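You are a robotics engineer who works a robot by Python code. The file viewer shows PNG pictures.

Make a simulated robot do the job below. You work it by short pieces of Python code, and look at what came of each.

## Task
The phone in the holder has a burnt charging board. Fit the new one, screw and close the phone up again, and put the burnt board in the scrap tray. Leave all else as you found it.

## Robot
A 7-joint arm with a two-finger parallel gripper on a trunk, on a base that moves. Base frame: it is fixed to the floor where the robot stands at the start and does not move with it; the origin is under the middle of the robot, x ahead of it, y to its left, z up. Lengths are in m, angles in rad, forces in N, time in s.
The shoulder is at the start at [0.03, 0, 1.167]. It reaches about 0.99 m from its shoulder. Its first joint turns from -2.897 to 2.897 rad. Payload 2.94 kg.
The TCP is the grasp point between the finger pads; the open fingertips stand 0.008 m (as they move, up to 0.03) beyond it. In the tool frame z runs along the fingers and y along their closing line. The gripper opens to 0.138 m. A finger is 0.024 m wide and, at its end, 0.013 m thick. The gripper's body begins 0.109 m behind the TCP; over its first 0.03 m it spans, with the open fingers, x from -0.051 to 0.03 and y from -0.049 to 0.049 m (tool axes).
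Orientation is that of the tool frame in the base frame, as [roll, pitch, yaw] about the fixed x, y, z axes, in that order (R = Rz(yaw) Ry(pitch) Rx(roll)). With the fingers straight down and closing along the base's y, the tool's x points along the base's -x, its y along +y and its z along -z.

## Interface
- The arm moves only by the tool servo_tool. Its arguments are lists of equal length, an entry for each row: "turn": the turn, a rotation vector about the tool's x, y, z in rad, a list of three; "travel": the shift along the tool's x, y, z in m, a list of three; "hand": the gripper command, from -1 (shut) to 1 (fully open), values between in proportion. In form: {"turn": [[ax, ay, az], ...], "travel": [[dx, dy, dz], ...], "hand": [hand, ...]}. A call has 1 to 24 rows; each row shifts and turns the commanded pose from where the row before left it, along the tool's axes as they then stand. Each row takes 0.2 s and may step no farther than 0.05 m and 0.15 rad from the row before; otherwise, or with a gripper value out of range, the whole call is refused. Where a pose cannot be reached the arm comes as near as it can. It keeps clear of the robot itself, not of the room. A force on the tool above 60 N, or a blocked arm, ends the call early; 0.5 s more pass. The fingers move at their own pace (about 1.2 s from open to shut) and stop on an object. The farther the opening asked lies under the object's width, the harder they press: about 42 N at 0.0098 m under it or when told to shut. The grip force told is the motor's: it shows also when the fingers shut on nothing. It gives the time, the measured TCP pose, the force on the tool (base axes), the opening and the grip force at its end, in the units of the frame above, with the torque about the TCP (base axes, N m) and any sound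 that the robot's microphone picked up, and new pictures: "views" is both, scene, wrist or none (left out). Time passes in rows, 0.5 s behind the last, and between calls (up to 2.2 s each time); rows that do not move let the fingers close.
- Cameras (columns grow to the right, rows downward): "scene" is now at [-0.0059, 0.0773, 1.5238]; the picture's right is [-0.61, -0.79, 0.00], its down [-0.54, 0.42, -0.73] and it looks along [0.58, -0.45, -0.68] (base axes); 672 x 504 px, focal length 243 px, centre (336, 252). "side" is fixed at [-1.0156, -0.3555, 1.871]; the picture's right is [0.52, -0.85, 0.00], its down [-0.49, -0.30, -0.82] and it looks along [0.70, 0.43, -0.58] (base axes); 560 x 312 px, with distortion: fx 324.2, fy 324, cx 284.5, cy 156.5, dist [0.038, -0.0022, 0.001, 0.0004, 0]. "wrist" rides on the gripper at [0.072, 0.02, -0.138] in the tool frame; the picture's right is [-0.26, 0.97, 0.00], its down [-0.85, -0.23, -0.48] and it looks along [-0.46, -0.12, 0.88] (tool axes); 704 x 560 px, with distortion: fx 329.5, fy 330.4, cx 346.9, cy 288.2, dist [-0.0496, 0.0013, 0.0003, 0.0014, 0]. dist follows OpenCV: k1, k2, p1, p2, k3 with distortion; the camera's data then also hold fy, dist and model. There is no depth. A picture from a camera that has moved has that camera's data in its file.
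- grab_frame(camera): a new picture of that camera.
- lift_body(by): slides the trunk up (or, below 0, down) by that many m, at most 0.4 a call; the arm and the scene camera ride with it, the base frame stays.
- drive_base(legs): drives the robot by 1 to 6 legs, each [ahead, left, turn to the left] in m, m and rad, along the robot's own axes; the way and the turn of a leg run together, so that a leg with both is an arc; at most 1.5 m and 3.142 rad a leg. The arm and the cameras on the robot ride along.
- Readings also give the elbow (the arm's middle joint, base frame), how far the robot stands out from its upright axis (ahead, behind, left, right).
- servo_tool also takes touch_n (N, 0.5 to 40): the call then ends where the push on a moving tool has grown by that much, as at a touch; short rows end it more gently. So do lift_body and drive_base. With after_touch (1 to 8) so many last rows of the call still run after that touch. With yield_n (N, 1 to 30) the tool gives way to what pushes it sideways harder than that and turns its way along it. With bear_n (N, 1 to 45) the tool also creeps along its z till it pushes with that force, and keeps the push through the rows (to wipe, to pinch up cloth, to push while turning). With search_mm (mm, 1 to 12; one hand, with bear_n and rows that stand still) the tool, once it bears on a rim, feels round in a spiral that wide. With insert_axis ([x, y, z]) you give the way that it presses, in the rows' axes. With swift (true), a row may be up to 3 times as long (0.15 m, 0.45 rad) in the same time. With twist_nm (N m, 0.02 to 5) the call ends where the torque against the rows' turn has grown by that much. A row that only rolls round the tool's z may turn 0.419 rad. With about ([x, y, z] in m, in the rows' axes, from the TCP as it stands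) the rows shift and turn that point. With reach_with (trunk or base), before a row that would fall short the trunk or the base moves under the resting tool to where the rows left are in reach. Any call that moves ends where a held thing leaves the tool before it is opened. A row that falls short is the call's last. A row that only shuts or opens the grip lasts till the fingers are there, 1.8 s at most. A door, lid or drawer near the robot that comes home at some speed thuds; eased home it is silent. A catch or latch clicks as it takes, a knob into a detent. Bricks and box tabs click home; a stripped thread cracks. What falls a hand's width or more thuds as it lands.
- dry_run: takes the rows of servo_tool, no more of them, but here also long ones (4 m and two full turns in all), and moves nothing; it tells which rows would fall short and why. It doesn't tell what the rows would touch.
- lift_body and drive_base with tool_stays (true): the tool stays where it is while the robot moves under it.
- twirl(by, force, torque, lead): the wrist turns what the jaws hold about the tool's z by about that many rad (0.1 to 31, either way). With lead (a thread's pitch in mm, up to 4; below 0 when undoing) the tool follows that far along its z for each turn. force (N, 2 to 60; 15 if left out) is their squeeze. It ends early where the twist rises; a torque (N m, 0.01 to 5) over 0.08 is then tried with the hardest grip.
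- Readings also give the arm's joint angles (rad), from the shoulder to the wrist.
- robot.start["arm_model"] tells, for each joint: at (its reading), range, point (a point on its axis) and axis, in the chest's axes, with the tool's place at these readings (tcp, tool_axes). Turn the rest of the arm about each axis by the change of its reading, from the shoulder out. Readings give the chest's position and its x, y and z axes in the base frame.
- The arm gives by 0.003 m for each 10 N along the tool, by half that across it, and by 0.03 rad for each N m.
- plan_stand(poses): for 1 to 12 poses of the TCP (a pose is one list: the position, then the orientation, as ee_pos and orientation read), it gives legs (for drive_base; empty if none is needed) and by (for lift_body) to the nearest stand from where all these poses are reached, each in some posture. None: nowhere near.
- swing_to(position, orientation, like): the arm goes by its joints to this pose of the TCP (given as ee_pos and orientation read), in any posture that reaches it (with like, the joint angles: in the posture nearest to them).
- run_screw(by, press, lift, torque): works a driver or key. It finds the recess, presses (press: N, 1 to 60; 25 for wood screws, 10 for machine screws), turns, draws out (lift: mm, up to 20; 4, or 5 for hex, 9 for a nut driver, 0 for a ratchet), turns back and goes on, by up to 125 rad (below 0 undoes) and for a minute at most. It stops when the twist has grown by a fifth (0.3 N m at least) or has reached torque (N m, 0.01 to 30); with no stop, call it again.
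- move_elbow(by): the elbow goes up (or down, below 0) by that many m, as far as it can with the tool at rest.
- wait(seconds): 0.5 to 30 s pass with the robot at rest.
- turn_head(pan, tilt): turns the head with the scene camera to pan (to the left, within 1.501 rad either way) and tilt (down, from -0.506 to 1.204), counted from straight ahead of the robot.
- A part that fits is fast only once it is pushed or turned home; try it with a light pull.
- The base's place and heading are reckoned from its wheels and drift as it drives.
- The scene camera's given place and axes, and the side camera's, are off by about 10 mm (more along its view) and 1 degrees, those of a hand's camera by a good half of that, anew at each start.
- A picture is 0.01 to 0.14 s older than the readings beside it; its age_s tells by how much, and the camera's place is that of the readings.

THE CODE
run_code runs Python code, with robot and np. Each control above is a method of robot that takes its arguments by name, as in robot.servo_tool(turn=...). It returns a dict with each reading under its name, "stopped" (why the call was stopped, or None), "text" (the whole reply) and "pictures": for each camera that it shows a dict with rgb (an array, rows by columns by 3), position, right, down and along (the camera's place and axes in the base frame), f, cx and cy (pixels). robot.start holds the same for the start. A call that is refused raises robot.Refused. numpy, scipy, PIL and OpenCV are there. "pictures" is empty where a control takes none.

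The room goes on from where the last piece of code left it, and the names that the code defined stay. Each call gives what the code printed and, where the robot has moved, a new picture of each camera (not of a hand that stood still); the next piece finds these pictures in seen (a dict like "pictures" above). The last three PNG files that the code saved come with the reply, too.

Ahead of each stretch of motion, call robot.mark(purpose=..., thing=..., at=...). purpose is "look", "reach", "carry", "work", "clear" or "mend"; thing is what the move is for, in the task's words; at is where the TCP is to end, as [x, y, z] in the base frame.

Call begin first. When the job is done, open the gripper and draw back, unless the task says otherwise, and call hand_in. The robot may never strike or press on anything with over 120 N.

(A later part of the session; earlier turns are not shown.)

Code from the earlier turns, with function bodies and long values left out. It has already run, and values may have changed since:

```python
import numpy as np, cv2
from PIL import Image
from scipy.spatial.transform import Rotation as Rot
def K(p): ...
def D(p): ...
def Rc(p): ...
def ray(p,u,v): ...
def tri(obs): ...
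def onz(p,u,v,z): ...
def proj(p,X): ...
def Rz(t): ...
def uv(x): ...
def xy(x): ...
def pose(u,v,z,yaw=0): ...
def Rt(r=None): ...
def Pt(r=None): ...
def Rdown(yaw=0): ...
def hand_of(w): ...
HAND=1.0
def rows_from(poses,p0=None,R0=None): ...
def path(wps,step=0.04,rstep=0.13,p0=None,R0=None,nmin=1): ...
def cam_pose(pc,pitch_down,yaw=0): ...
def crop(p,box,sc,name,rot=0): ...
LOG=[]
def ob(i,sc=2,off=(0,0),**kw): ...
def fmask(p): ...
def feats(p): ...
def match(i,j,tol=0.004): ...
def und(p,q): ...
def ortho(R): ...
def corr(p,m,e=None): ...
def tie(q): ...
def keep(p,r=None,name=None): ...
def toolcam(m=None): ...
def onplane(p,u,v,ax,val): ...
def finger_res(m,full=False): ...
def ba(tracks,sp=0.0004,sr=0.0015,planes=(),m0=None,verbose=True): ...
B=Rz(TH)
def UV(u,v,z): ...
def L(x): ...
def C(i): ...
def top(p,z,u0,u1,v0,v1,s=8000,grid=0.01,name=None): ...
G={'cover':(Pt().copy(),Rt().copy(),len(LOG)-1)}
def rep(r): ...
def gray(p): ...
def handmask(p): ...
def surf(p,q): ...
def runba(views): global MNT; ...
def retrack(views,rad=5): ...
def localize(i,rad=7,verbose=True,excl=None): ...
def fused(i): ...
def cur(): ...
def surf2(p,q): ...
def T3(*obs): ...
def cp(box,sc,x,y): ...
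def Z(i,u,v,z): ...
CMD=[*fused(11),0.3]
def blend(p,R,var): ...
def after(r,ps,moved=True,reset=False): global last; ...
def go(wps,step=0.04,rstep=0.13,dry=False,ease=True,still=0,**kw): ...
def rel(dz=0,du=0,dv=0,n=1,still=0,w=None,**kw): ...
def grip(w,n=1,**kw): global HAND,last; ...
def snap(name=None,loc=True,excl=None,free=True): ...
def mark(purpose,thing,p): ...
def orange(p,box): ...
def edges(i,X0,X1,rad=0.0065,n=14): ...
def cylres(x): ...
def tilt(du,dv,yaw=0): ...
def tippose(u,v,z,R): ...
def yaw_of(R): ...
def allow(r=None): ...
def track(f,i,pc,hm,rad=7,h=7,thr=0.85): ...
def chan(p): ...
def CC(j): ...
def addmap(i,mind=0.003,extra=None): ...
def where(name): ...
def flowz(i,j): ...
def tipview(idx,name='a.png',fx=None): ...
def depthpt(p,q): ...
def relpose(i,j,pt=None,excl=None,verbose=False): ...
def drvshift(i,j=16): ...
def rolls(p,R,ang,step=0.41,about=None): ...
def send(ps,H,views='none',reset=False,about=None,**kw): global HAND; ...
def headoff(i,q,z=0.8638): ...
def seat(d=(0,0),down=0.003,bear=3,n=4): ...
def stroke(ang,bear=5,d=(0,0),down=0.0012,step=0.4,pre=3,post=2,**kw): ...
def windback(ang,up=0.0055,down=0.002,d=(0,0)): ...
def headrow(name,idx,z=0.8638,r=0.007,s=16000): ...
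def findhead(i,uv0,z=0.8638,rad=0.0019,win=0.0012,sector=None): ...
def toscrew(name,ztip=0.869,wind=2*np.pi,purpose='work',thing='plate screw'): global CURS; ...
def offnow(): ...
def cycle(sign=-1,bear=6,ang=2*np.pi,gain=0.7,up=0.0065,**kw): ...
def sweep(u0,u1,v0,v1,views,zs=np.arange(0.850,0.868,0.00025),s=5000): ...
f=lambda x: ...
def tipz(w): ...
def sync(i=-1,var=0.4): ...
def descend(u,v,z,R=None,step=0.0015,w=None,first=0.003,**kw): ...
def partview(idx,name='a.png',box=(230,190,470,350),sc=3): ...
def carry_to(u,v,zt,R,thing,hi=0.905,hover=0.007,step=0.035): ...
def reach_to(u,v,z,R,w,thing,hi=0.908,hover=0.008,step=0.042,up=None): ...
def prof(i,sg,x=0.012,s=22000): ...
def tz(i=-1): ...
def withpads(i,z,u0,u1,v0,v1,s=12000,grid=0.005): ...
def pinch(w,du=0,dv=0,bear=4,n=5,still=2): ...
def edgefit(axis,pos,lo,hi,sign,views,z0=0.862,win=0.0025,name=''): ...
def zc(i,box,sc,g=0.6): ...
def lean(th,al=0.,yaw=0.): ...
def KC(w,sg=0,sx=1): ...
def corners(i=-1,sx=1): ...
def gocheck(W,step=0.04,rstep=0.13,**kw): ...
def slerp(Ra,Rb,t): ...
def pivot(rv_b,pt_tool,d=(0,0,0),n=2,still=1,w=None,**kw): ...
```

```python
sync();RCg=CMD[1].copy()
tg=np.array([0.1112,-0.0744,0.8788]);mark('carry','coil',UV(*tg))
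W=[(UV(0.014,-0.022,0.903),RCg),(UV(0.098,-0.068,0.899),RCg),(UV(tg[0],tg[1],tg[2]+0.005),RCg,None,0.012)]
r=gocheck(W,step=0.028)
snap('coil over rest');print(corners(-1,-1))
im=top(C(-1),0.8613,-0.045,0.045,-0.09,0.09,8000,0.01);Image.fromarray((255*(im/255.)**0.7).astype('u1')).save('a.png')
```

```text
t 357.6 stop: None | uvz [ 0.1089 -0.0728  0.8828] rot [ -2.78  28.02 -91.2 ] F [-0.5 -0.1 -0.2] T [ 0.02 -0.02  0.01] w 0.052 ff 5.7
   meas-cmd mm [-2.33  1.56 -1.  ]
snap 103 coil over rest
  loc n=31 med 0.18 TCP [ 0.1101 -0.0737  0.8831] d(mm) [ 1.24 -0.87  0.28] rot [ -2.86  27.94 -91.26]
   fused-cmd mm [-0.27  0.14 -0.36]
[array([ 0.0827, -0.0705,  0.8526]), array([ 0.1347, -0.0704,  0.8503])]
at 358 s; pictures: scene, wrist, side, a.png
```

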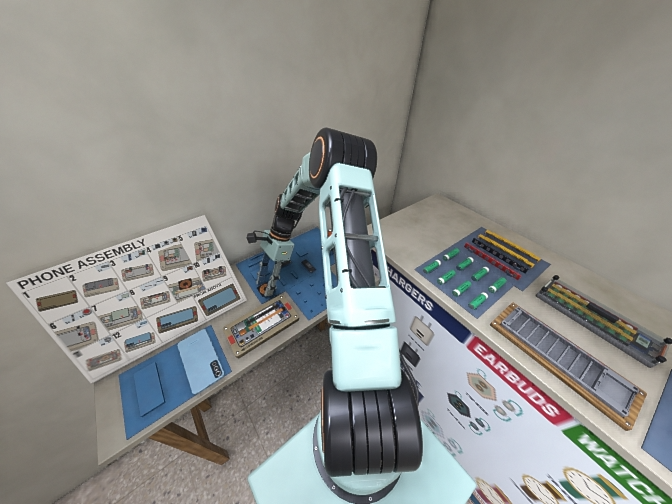

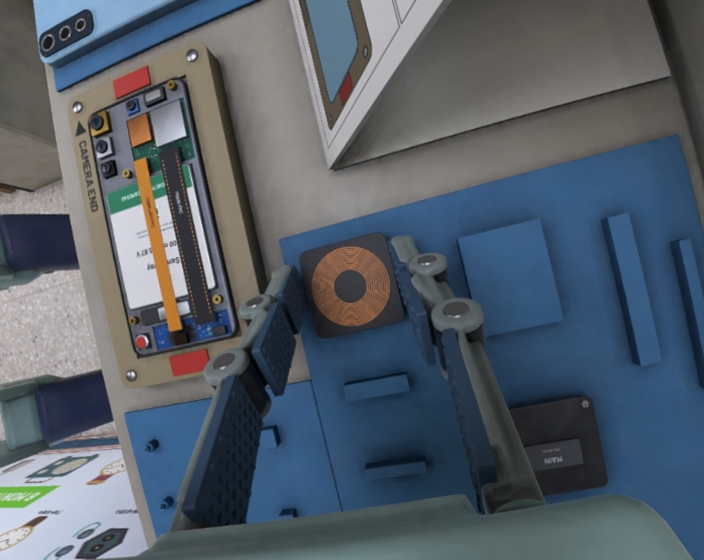

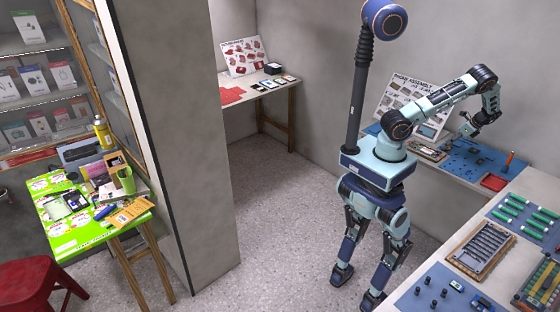

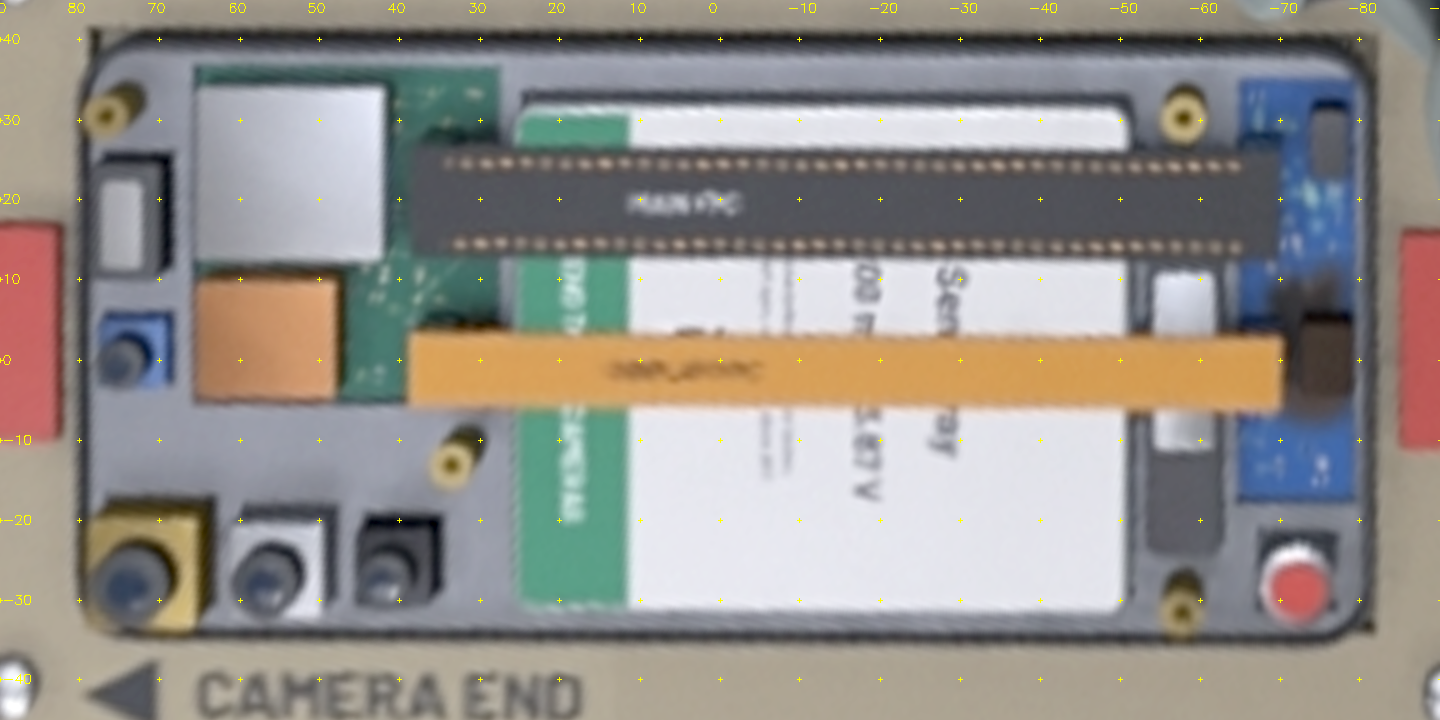

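```python
sync()
r=descend(tg[0],tg[1],tg[2]-0.003,R=RCg,step=0.0008,first=0.0015,touch_n=1.5)
snap('coil on rest');print(corners(-1,-1));G['coil_rest']=(fused(-1),LOG[-1]['w'],len(LOG)-1)
Image.fromarray(np.hstack([zc(101,(280,215,430,350),4),zc(-1,(280,215,430,350),4)])).save('a.png')
```

```text
t 359.5 stop: stopped in row 7: the force on the tool changed by as much as was asked; the commanded pose now lies on the row's line, as far along as the tool got | uvz [ 0.1124 -0.0742  0.879 ] rot [ -2.33  28.36 -91.2 ] F [-0.2 -0.1  0.3] T [ 0.02 -0.02  0.  ] w 0.052 ff 6.1
snap 104 coil on rest
  loc n=30 med 0.20 TCP [ 0.1121 -0.075   0.88  ] d(mm) [-0.32 -0.83  1.04] rot [ -2.42  28.32 -91.12]
   fused-cmd mm [ 0.89 -0.59  1.04]
[array([ 0.0849, -0.0716,  0.8494]), array([ 0.1369, -0.0716,  0.8475])]
at 359 s; pictures: scene, wrist, side, a.png
```

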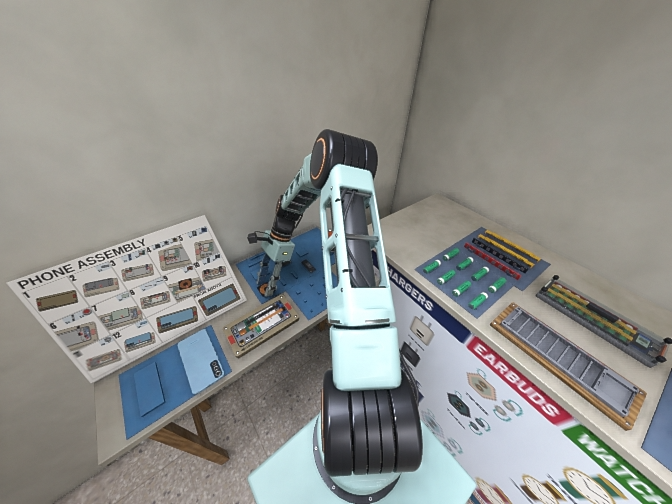

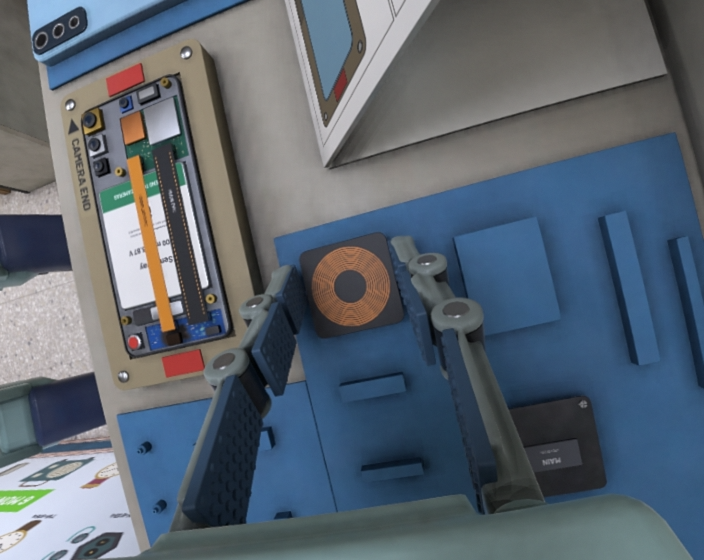

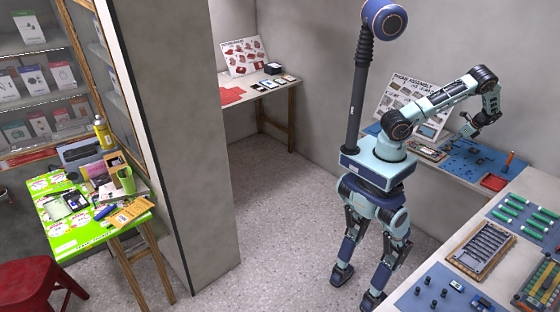

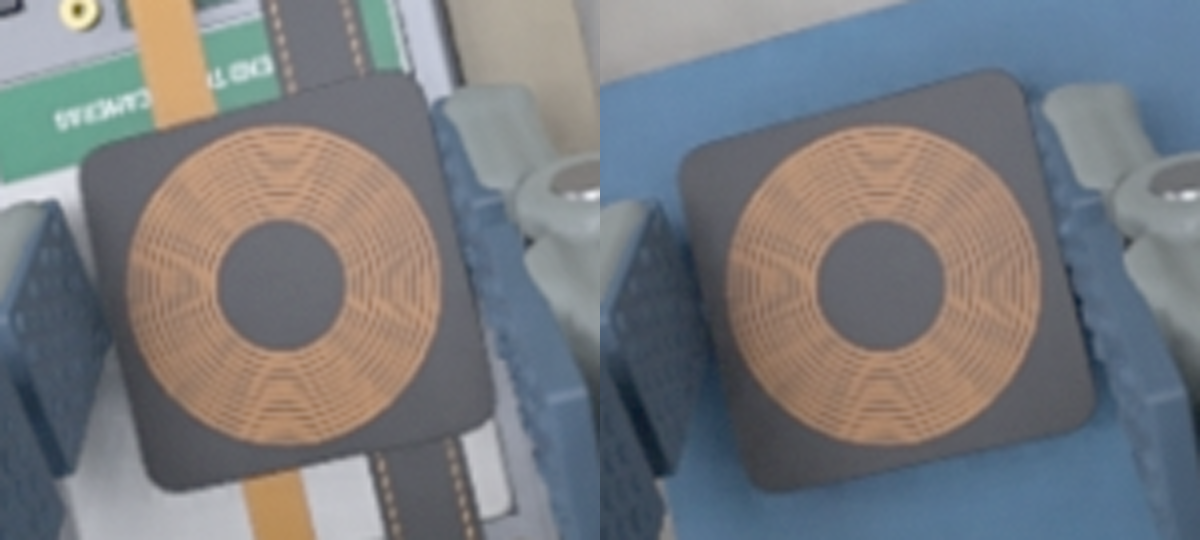

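```python
def sweep2(u0,u1,v0,v1,views,zs=np.arange(0.852,0.866,0.0002),s=6000):
    sc=[]
    for z in zs:
        I=[]
        for i in views:
            a_=np.log(top(CC(i),z,u0,u1,v0,v1,s,0).astype('f4')+20);a_=a_-a_.mean((0,1));a_=a_.ravel();I.append(a_/np.linalg.norm(a_))
        I=np.array(I);M=I@I.T;n=len(views);sc.append((M.sum()-n)/(n*(n-1)))
    k=int(np.argmax(sc));return round(zs[k],4),round(float(sc[k]),2)
V2=[97,102,103,104]
for nm,b in dict(white_near=(0.010,0.014,0.050,0.062),copper_near=(-0.009,-0.003,0.050,0.062),mainpcb=(0.005,0.011,0.034,0.046),speaker_steel=(-0.014,-0.008,-0.061,-0.055),speaker_near=(-0.028,-0.021,-0.061,-0.055),battext=(-0.02,-0.008,-0.035,-0.015),orange_edge=(-0.008,-0.003,-0.04,0.0),black_dash=(0.022,0.026,-0.04,0.0),blackblock=(0.019,0.025,-0.078,-0.074),pcb_near=(-0.018,-0.011,-0.078,-0.068),pcb_mid=(0.011,0.021,-0.078,-0.071),post=(-0.016,-0.010,0.030,0.037),motor=(-0.034,-0.026,-0.076,-0.067),usb=(-0.007,-0.001,-0.079,-0.073)).items():
    print(nm,sweep2(*b,V2))
ims=[]
for i in (88,89,93,97,103):
    im=top(C(i),0.859,-0.040,0.040,-0.086,-0.048,8000,0.005);ims.append((255*(im/255.)**0.6).astype('u1'))
Image.fromarray(np.hstack(ims)).save('a.png')
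Image.fromarray(np.hstack([zc(93,(70,220,190,320),6,0.55),zc(103,(125,270,245,370),6,0.55)])).save('b.png')
Image.fromarray(np.hstack([zc(97,(270,140,390,240),6,0.55),zc(103,(90,95,210,195),6,0.55)])).save('c.png')
```

```text
white_near (np.float64(0.8602), 0.98)
copper_near (np.float64(0.859), 0.88)
mainpcb (np.float64(0.858), 0.79)
speaker_steel (np.float64(0.8614), 0.99)
speaker_near (np.float64(0.8592), 0.84)
battext (np.float64(0.852), 0.15)
orange_edge (np.float64(0.8538), 0.32)
black_dash (np.float64(0.866), 0.49)
blackblock (np.float64(0.8584), 0.79)
pcb_near (np.float64(0.8576), 0.92)
pcb_mid (np.float64(0.8578), 0.88)
post (np.float64(0.8614), 0.89)
motor (np.float64(0.8608), 0.9)
usb (np.float64(0.8608), 0.86)
at 359 s; pictures: a.png, b.png, c.png
```

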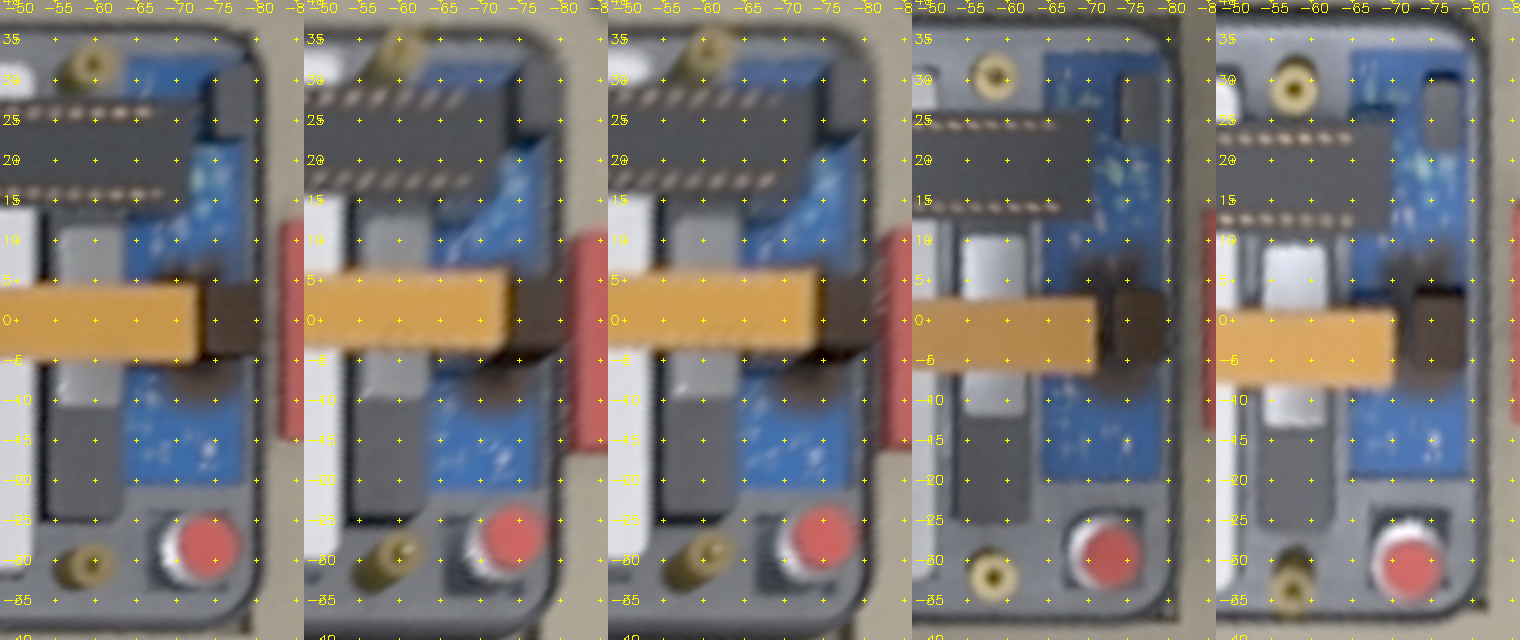

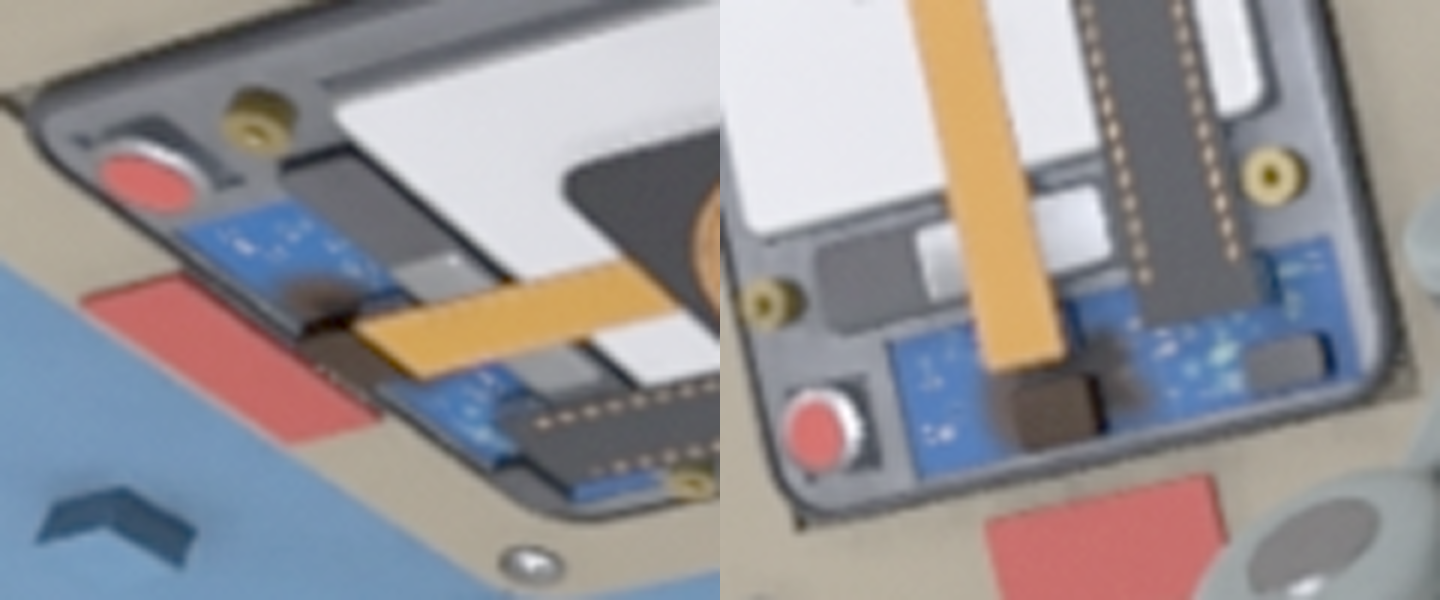

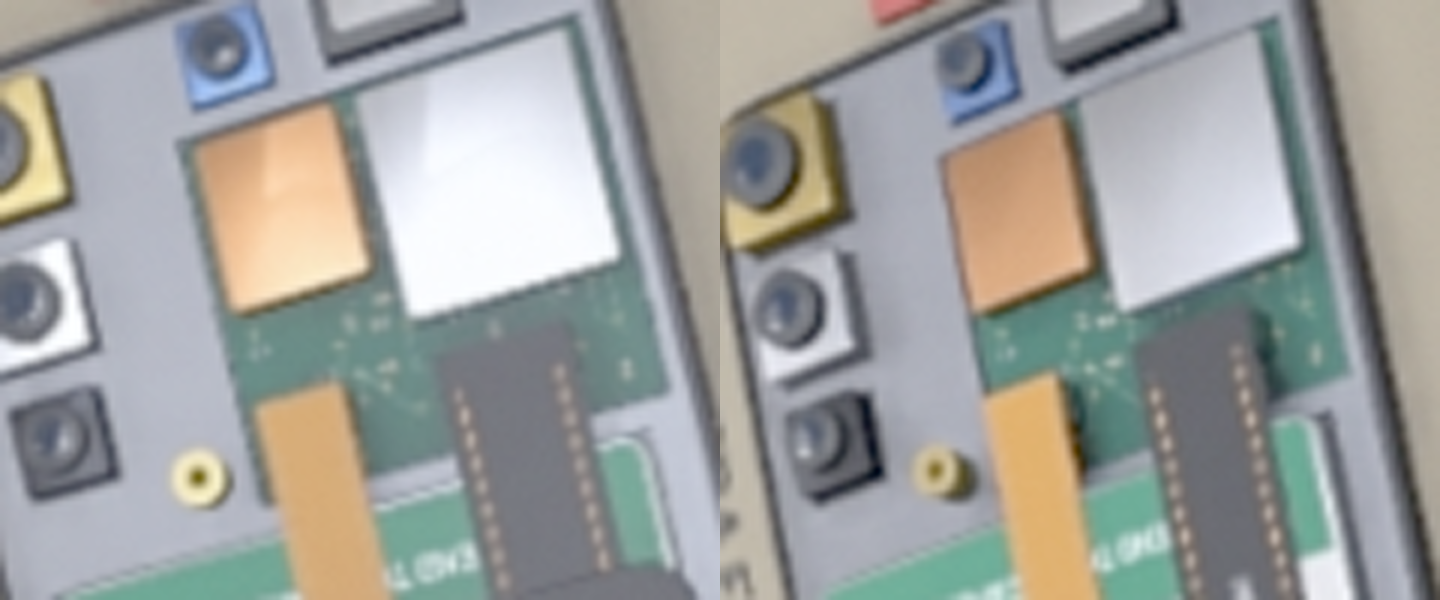

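```python
def edgepos(i,axis,pos,lo,hi,z0,win=0.002,s_=10000,ch=None):
    box=(pos-win,pos+win,lo,hi) if axis==0 else (lo,hi,pos-win,pos+win)
    im=top(CC(i),z0,*box,s_,0).astype('f4');pr=im.mean(1 if axis==0 else 0)
    if ch is not None: pr=(pr@np.array(ch,float))[:,None]
    g=np.linalg.norm(np.gradient(pr,axis=0),axis=1)
    k=g.argmax();w=np.clip(g-0.5*g[k],0,None);w[:max(k-8,0)]=0;w[k+9:]=0;x=pos+win-((w@np.arange(len(g)))/w.sum()+.5)/s_
    cl=L(CC(i)['position']);return x,(x-cl[axis])/(cl[2]-z0)
def edge2(name,axis,pos,lo,hi,z0,views,**kw):
    a=np.array([edgepos(i,axis,pos,lo,hi,z0,**kw) for i in views]);k,c=np.polyfit(a[:,1],a[:,0],1)
    print(name,'pos %.4f z %.4f'%(c,z0+k),(a[:,0]*1000).round(2),a[:,1].round(2))
V2=[97,98,101,102,103,104]
edge2('white near',0,0.0118,0.046,0.062,0.860,V2,win=0.0012)
edge2('white far',0,0.0332,0.046,0.062,0.860,V2)
edge2('copper near',0,-0.0055,0.050,0.063,0.860,V2)
edge2('copper far',0,0.0095,0.050,0.063,0.860,V2,win=0.0015)
edge2('orange near',0,-0.0058,0.029,0.037,0.8613,V2,ch=[1,0,-1])
edge2('orange near b',0,-0.0058,0.014,0.023,0.8613,V2,ch=[1,0,-1])
edge2('orange far b',0,0.003,0.014,0.023,0.8613,V2,ch=[1,0,-1])
edge2('orange near sub',0,-0.0058,-0.0695,-0.065,0.8613,V2+[88,89,93],ch=[1,0,-1])
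edge2('orange far sub',0,0.003,-0.0695,-0.065,0.8613,V2+[88,89,93],ch=[1,0,-1])
edge2('black near b',0,0.0127,-0.049,-0.041,0.8613,V2)
edge2('black far b',0,0.0262,-0.049,-0.041,0.8613,V2)
edge2('orange end+',1,0.0388,-0.004,0.002,0.8613,V2,ch=[1,0,-1])
edge2('orange end-',1,-0.0703,-0.004,0.002,0.8613,V2+[88,89,93],ch=[1,0,-1])
edge2('black end+',1,0.0385,0.015,0.024,0.8613,V2,ch=[1,-1,0])
edge2('black end-',1,-0.070,0.014,0.021,0.8613,V2+[88,89,93],ch=[1,0,-1])
edge2('white -v',1,0.042,0.015,0.03,0.860,V2)
ims=[]
for i in (97,103):
    im=top(C(i),0.8605,-0.020,0.040,0.022,0.070,14000,0.005);ims.append((255*(im/255.)**0.6).astype('u1'))
Image.fromarray(np.hstack(ims)).save('a.png')
ims=[]
for i in (11,17,37,70,75,94):
    im=top(C(i),0.8435,-0.05,0.02,-0.258,-0.228,8000,0.005);ims.append((255*(im/255.)**0.6).astype('u1'))
Image.fromarray(np.hstack(ims)).save('b.png')
```

```text
white near pos 0.0116 z 0.8601 [11.55 11.55 11.54 11.54 11.4  11.53] [-0.15 -0.15 -0.14 -0.13 -0.72 -0.73]
white far pos 0.0332 z 0.8597 [33.16 33.17 33.15 33.21 33.27 33.4 ] [-0.04 -0.04 -0.02 -0.02 -0.59 -0.61]
copper near pos -0.0055 z 0.8616 [-5.85 -5.82 -5.81 -5.84 -6.83 -6.74] [-0.24 -0.25 -0.23 -0.22 -0.82 -0.84]
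copper far pos 0.0087 z 0.8596 [8.69 8.74 8.72 8.7  8.89 8.96] [-0.17 -0.17 -0.15 -0.15 -0.73 -0.75]
orange near pos -0.0057 z 0.8613 [-5.75 -5.71 -5.71 -5.73 -5.78 -5.68] [-0.24 -0.25 -0.23 -0.22 -0.82 -0.84]
orange near b pos -0.0057 z 0.8616 [-5.75 -5.73 -5.76 -5.72 -5.94 -5.84] [-0.24 -0.25 -0.23 -0.22 -0.82 -0.84]
orange far b pos 0.0035 z 0.8614 [3.44 3.45 3.42 3.48 3.29 3.54] [-0.19 -0.2  -0.18 -0.17 -0.77 -0.79]
orange near sub pos -0.0061 z 0.8616 [-6.05 -5.98 -6.06 -6.07 -6.64 -6.32 -6.02 -5.93 -5.76] [-0.24 -0.25 -0.24 -0.22 -0.82 -0.84  0.36  1.05  0.98]
orange far sub pos 0.0033 z 0.8617 [3.22 3.28 3.26 3.24 2.9  3.14 3.47 3.56 3.86] [-0.2  -0.2  -0.19 -0.18 -0.77 -0.79  0.41  1.13  1.05]
black near b pos 0.0128 z 0.8618 [12.74 12.76 12.77 12.78 12.39 12.59] [-0.15 -0.15 -0.13 -0.13 -0.72 -0.73]
black far b pos 0.0265 z 0.8613 [26.44 26.48 26.48 26.49 26.32 26.61] [-0.07 -0.07 -0.06 -0.05 -0.64 -0.65]
orange end+ pos 0.0387 z 0.8615 [38.81 38.79 38.8  38.81 38.94 38.82] [0.28 0.29 0.29 0.28 0.62 0.65]
orange end- pos -0.0703 z 0.8615 [-70.3  -70.32 -70.29 -70.39 -70.21 -70.31 -70.44 -70.12 -70.86] [-0.29 -0.3  -0.3  -0.29  0.01  0.02 -0.89 -1.31 -1.24]
black end+ pos 0.0387 z 0.8613 [38.68 38.65 38.66 38.64 38.73 38.58] [0.28 0.29 0.29 0.28 0.62 0.65]
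black end- pos -0.0701 z 0.8615 [-70.12 -70.11 -70.17 -70.16 -70.09 -70.23 -70.32 -70.04 -70.64] [-0.28 -0.3  -0.3  -0.29  0.01  0.02 -0.88 -1.31 -1.24]
white -v pos 0.0430 z 0.8599 [42.95 42.99 42.99 42.9  42.99 42.87] [0.3  0.31 0.31 0.3  0.64 0.66]
at 359 s; pictures: a.png, b.png
```

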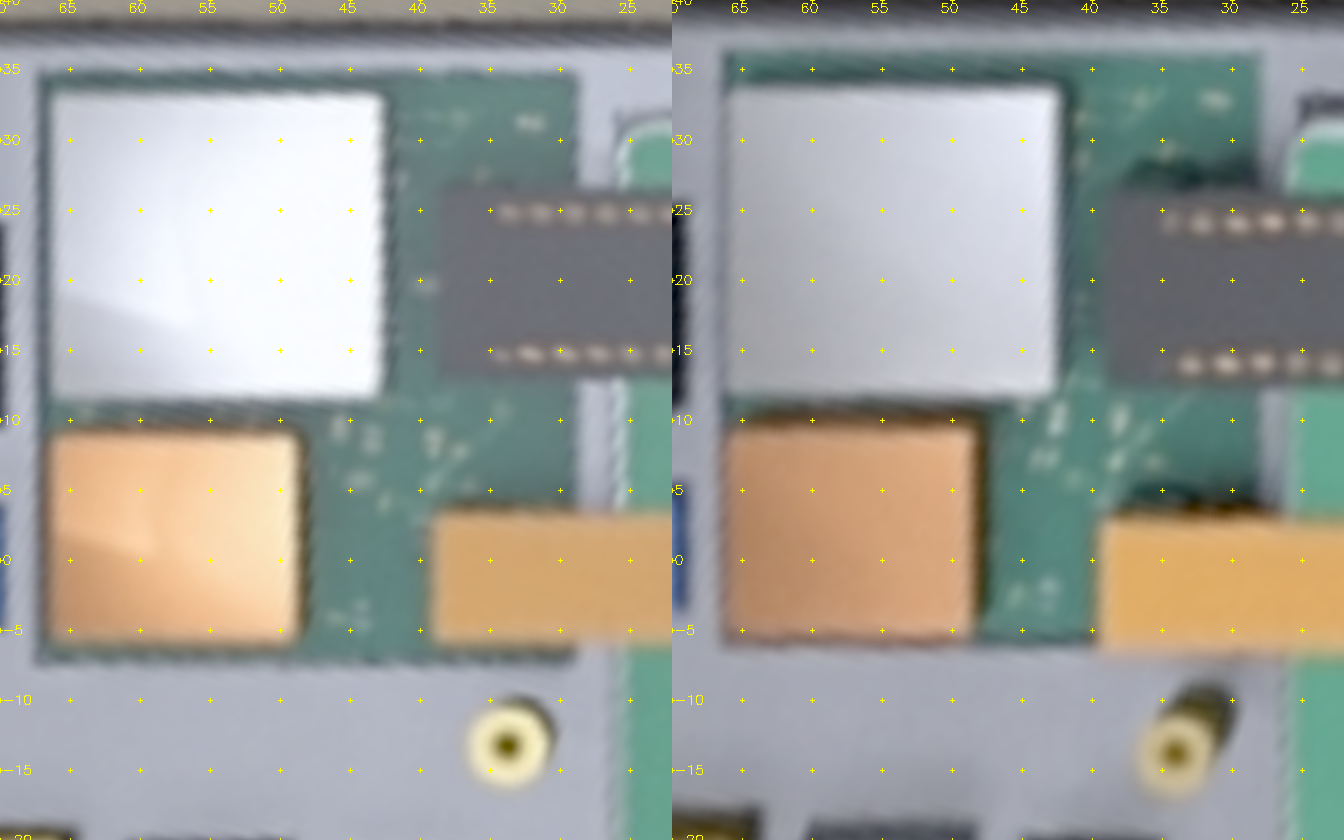

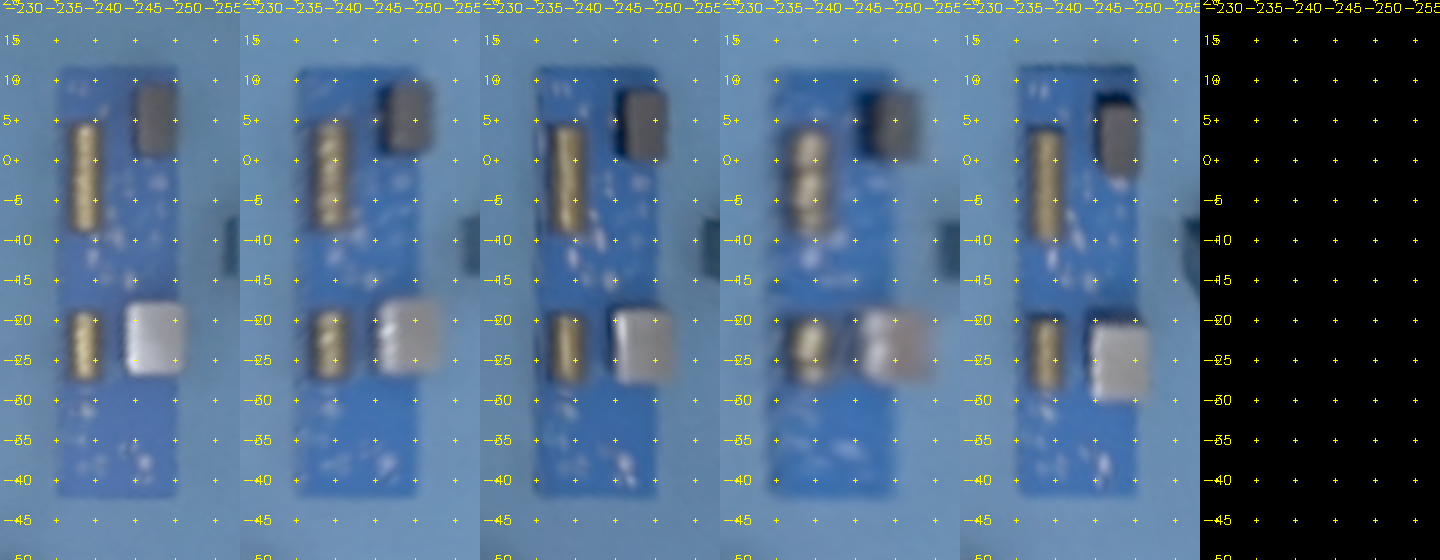

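```python
print([round(tipz(w),5) for w in (0.105,0.109,0.112,0.114)])
mark('clear','coil',CMD[0]+[0,0,0.015]);sync();r=grip(0.058);snap('coil released')
RB=lean(np.radians(28),-0.005,0.)
Xh=UV(0.0160,-0.0157,0.8593+0.006);Ph=Xh-RB@KC(0.114);print(L(Ph))
a=L(CMD[0]);b=L(Ph);R0=CMD[1]
W=[(UV(a[0],a[1],a[2]+0.014),R0),(UV(a[0]-0.012,a[1]+0.006,0.911),slerp(R0,RB,0.07),hand_of(0.062)),(UV(b[0]+0.008,b[1]-0.005,0.905),slerp(R0,RB,0.97),hand_of(0.114)),(Ph,RB,None,0.01)]
mark('reach','black flex cable',Ph);r=gocheck(W,step=0.04,rstep=0.145)
if r: snap('over black');print(corners());print(np.round(r['joint angles'],2))
im=top(C(-1),0.8613,-0.045,0.045,-0.09,0.09,8000,0.01);Image.fromarray((255*(im/255.)**0.7).astype('u1')).save('a.png')
```

```text
[np.float64(0.02141), np.float64(0.02023), np.float64(0.01928), np.float64(0.01861)]
t 360.0 stop: None | uvz [ 0.1122 -0.0739  0.8804] rot [ -2.33  28.36 -91.2 ] F [1.1 1.  0.3] T [-0.01 -0.04  0.  ] w 0.0582 ff 0.0
   > mean force: [0.28, 0.18, 0.1]
snap 105 coil released
  loc n=26 med 0.16 TCP [ 0.1126 -0.0742  0.8803] d(mm) [ 0.38 -0.3  -0.1 ] rot [ -2.36  28.27 -91.13]
   fused-cmd mm [0.52 0.79 0.27]
[ 0.0179 -0.0158  0.8874]
t 363.7 stop: None | uvz [ 0.0171 -0.0163  0.8895] rot [  0.09 -27.96  -0.39] F [-0.4 -0.5  0. ] T [ 0.02 -0.07  0.03] w 0.1135 ff 0.0
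   meas-cmd mm [-0.74 -0.49  2.13]
snap 106 over black
  loc n=38 med 0.23 TCP [ 0.0176 -0.0164  0.8875] d(mm) [ 0.51 -0.12 -2.02] rot [  0.02 -27.94  -0.19]
   fused-cmd mm [ 0.03 -0.44 -0.63]
[array([ 0.0157, -0.0732,  0.8652]), array([0.016 , 0.0403, 0.8653])]
[-0.35  0.54 -0.37  2.46 -0.46 -0.36  0.55]
at 364 s; pictures: scene, wrist, side, a.png
```

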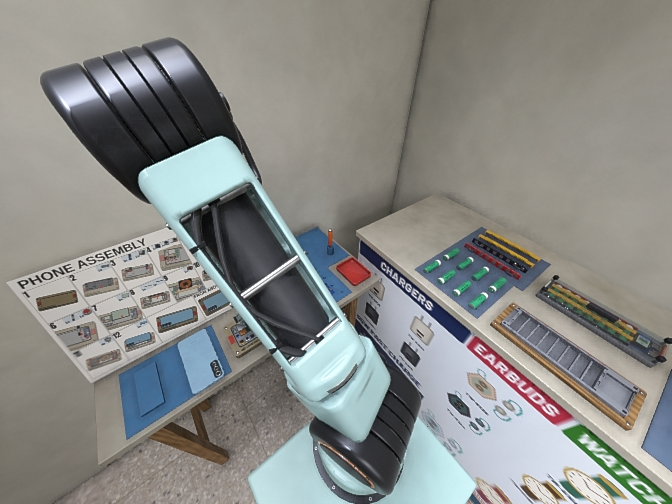

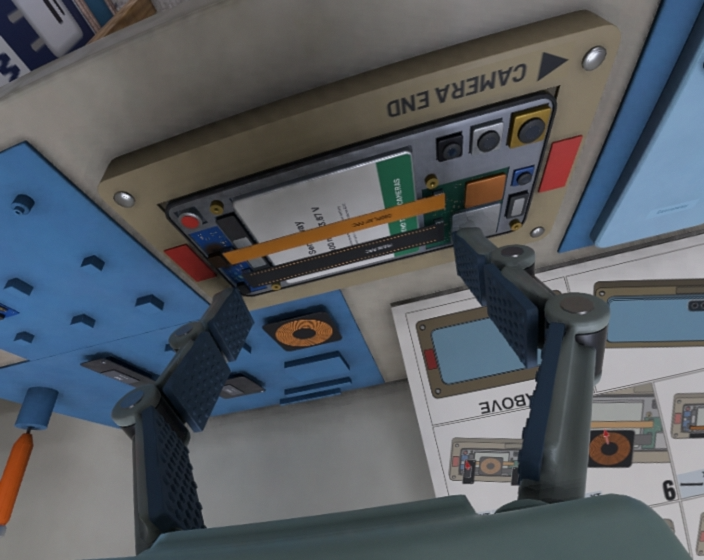

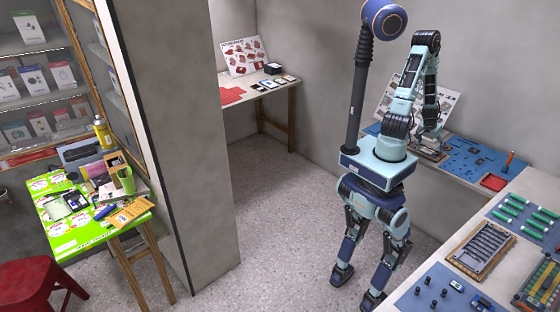

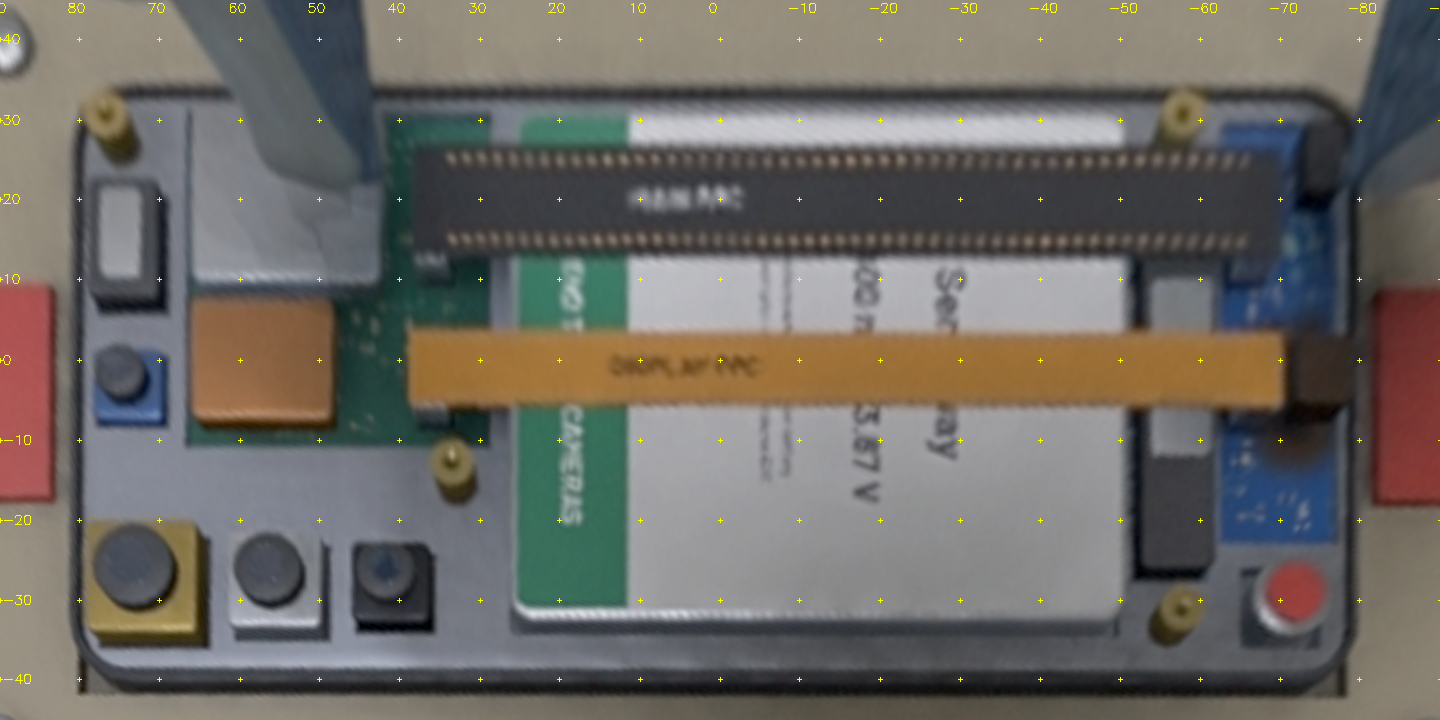

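```python
sync();a=L(CMD[0]);mark('reach','black flex cable',UV(a[0]+0.0004,a[1]+0.0007,a[2]-0.0057))
r=descend(a[0]+0.0004,a[1]+0.0007,a[2]-0.0085,R=RB,step=0.0007,first=0.002,touch_n=2)
snap('black touch');print(corners())
Image.fromarray(zc(-1,(190,180,500,330),4.5)).save('a.png')
```

```text
t 366.0 stop: stopped in row 9: the force on the tool changed by as much as was asked; the commanded pose now lies on the row's line, as far along as the tool got | uvz [ 0.0179 -0.0145  0.8821] rot [  0.55 -28.25   0.07] F [-0.4  0.4  0.6] T [ 0.04  0.02 -0.03] w 0.1135 ff 0.2
snap 107 black touch
  loc n=35 med 0.18 TCP [ 0.0184 -0.0156  0.8812] d(mm) [ 0.52 -1.15 -0.85] rot [  0.56 -28.23  -0.03]
   fused-cmd mm [ 0.42  0.09 -0.85]
[array([ 0.017 , -0.0722,  0.8585]), array([0.0165, 0.0413, 0.8595])]
at 366 s; pictures: scene, wrist, side, a.png
```

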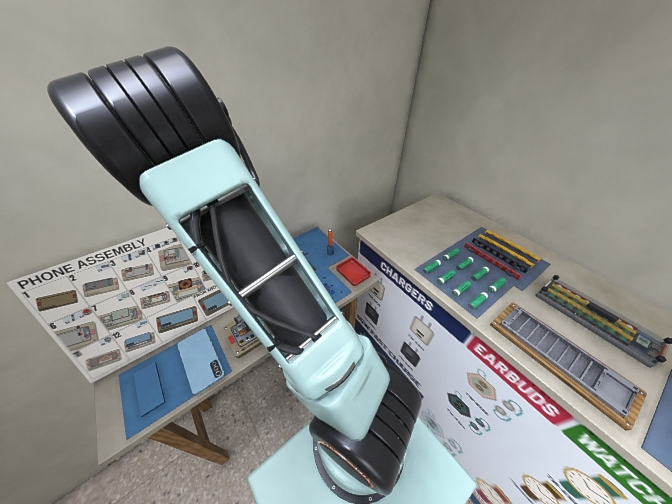

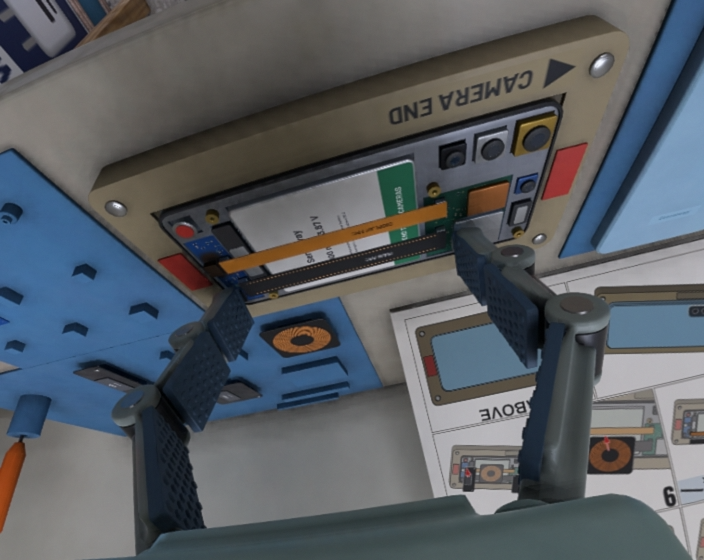

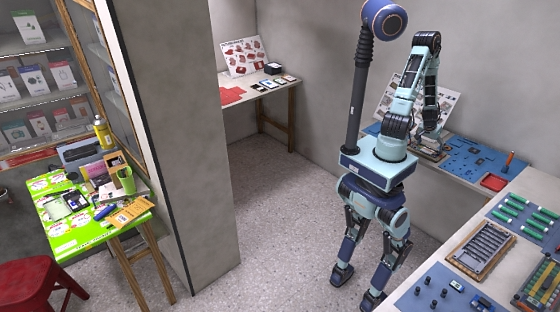

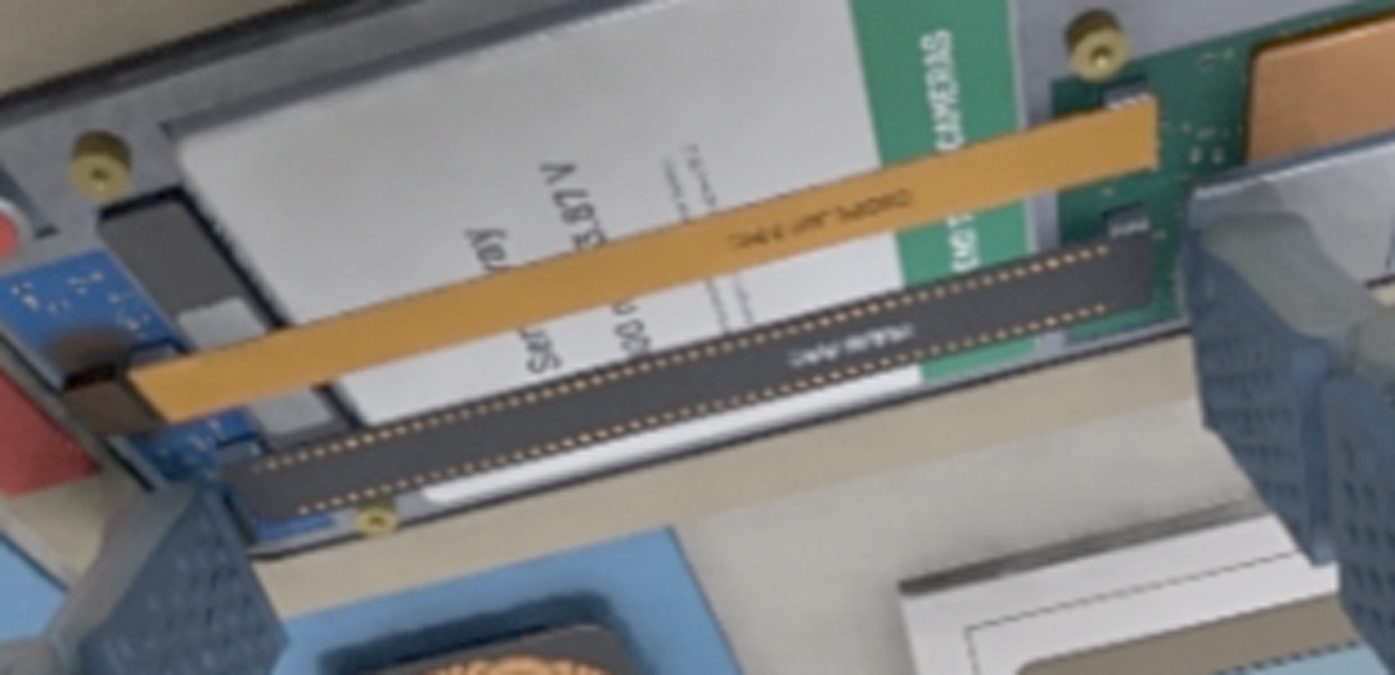

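```python
sync();P1=CMD[0]+B@np.array([-0.0003,-0.0002,0.0004])
r=send([(P1,CMD[1])]*4,[hand_of(0.1103)]*2+[hand_of(0.1067)]*2)
snap('black grip');print(corners())
Image.fromarray(zc(-1,(190,180,500,330),4.5)).save('a.png')
```

```text
t 366.9 stop: None | uvz [ 0.0175 -0.015   0.881 ] rot [  1.01 -28.13  -0.04] F [ 0.1 -0.2  2.6] T [ 0.08 -0.01  0.  ] w 0.1088 ff 5.3
   > mean force: [-0.42, -0.49, 2.03]
   > heard: pop
snap 108 black grip
  loc n=35 med 0.21 TCP [ 0.0181 -0.0156  0.8823] d(mm) [ 0.61 -0.56  1.32] rot [  1.   -28.26  -0.09]
   fused-cmd mm [-0.07  0.24  0.67]
[array([ 0.0175, -0.0696,  0.8579]), array([0.0168, 0.0391, 0.8596])]
at 367 s; pictures: scene, wrist, side, a.png
```

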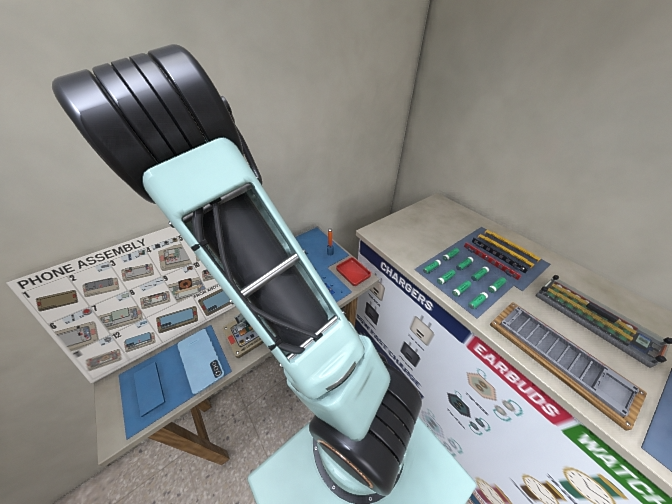

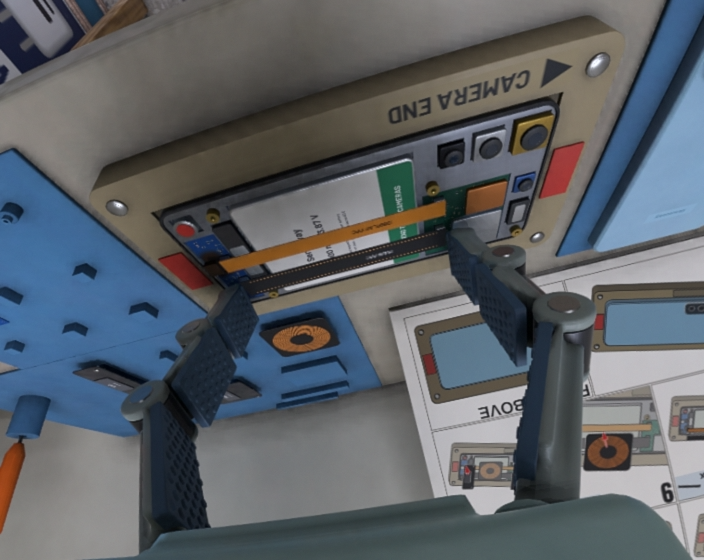

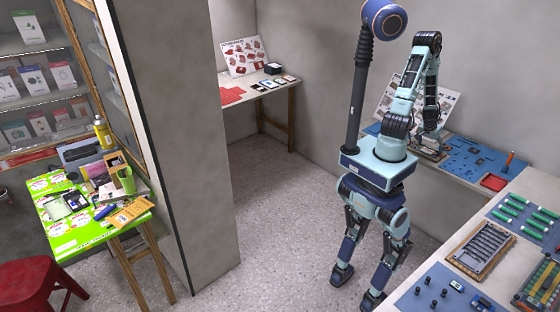

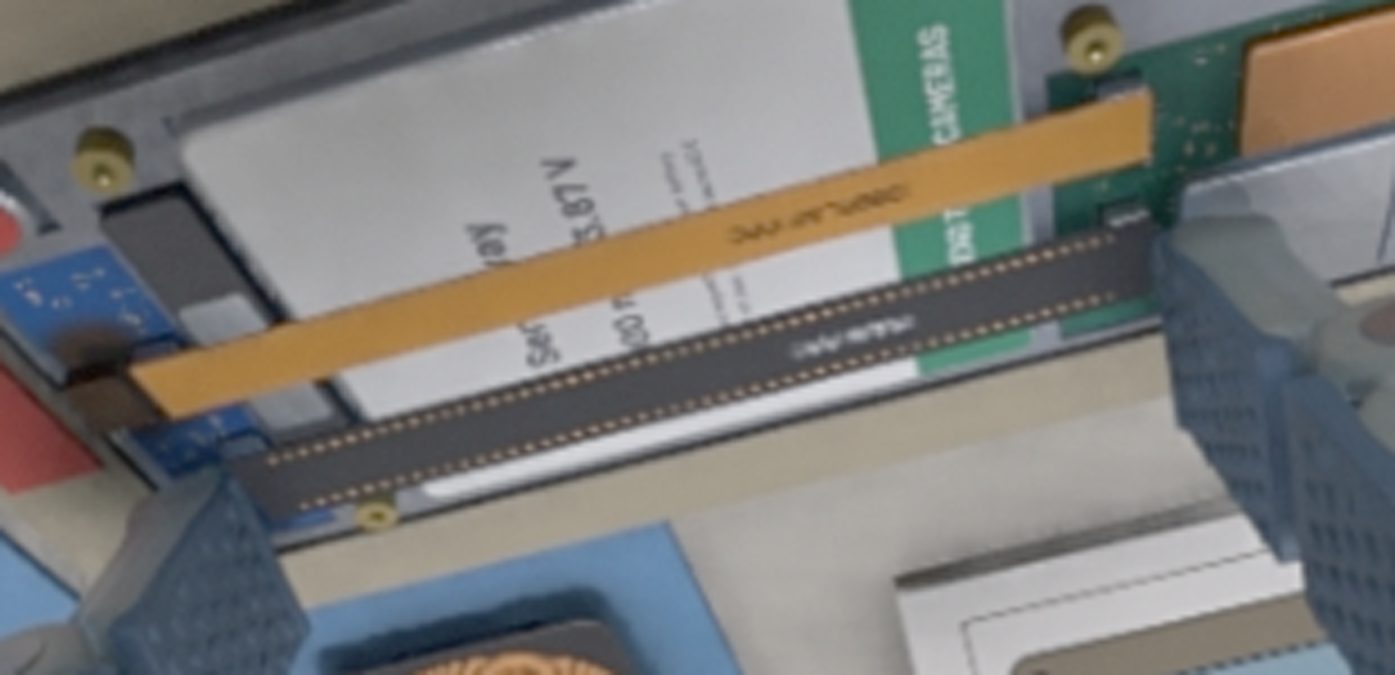

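```python
G['black']=(fused(-1),LOG[-1]['w'],len(LOG)-1)
mark('carry','black flex cable',CMD[0]+[0,0,0.008])
r=rel(dz=0.009,n=6,touch_n=12)
snap('black lifted');print(corners())
Image.fromarray(zc(-1,(190,180,500,330),4.5)).save('a.png')
```

```text
t 368.5 stop: None | uvz [ 0.0178 -0.0158  0.8888] rot [  0.84 -28.25   0.01] F [ 0.1 -0.1  0.3] T [ 0.02  0.01 -0.01] w 0.1088 ff 5.1
   meas-cmd mm [-0.35  0.06 -1.85]
snap 109 black lifted
  loc n=37 med 0.24 TCP [ 0.0178 -0.0163  0.8888] d(mm) [ 0.05 -0.5  -0.01] rot [  0.73 -28.25  -0.03]
   fused-cmd mm [-0.19 -0.46 -1.27]
[array([ 0.0172, -0.0704,  0.8646]), array([0.0166, 0.0384, 0.8659])]
at 368 s; pictures: scene, wrist, side, a.png
```

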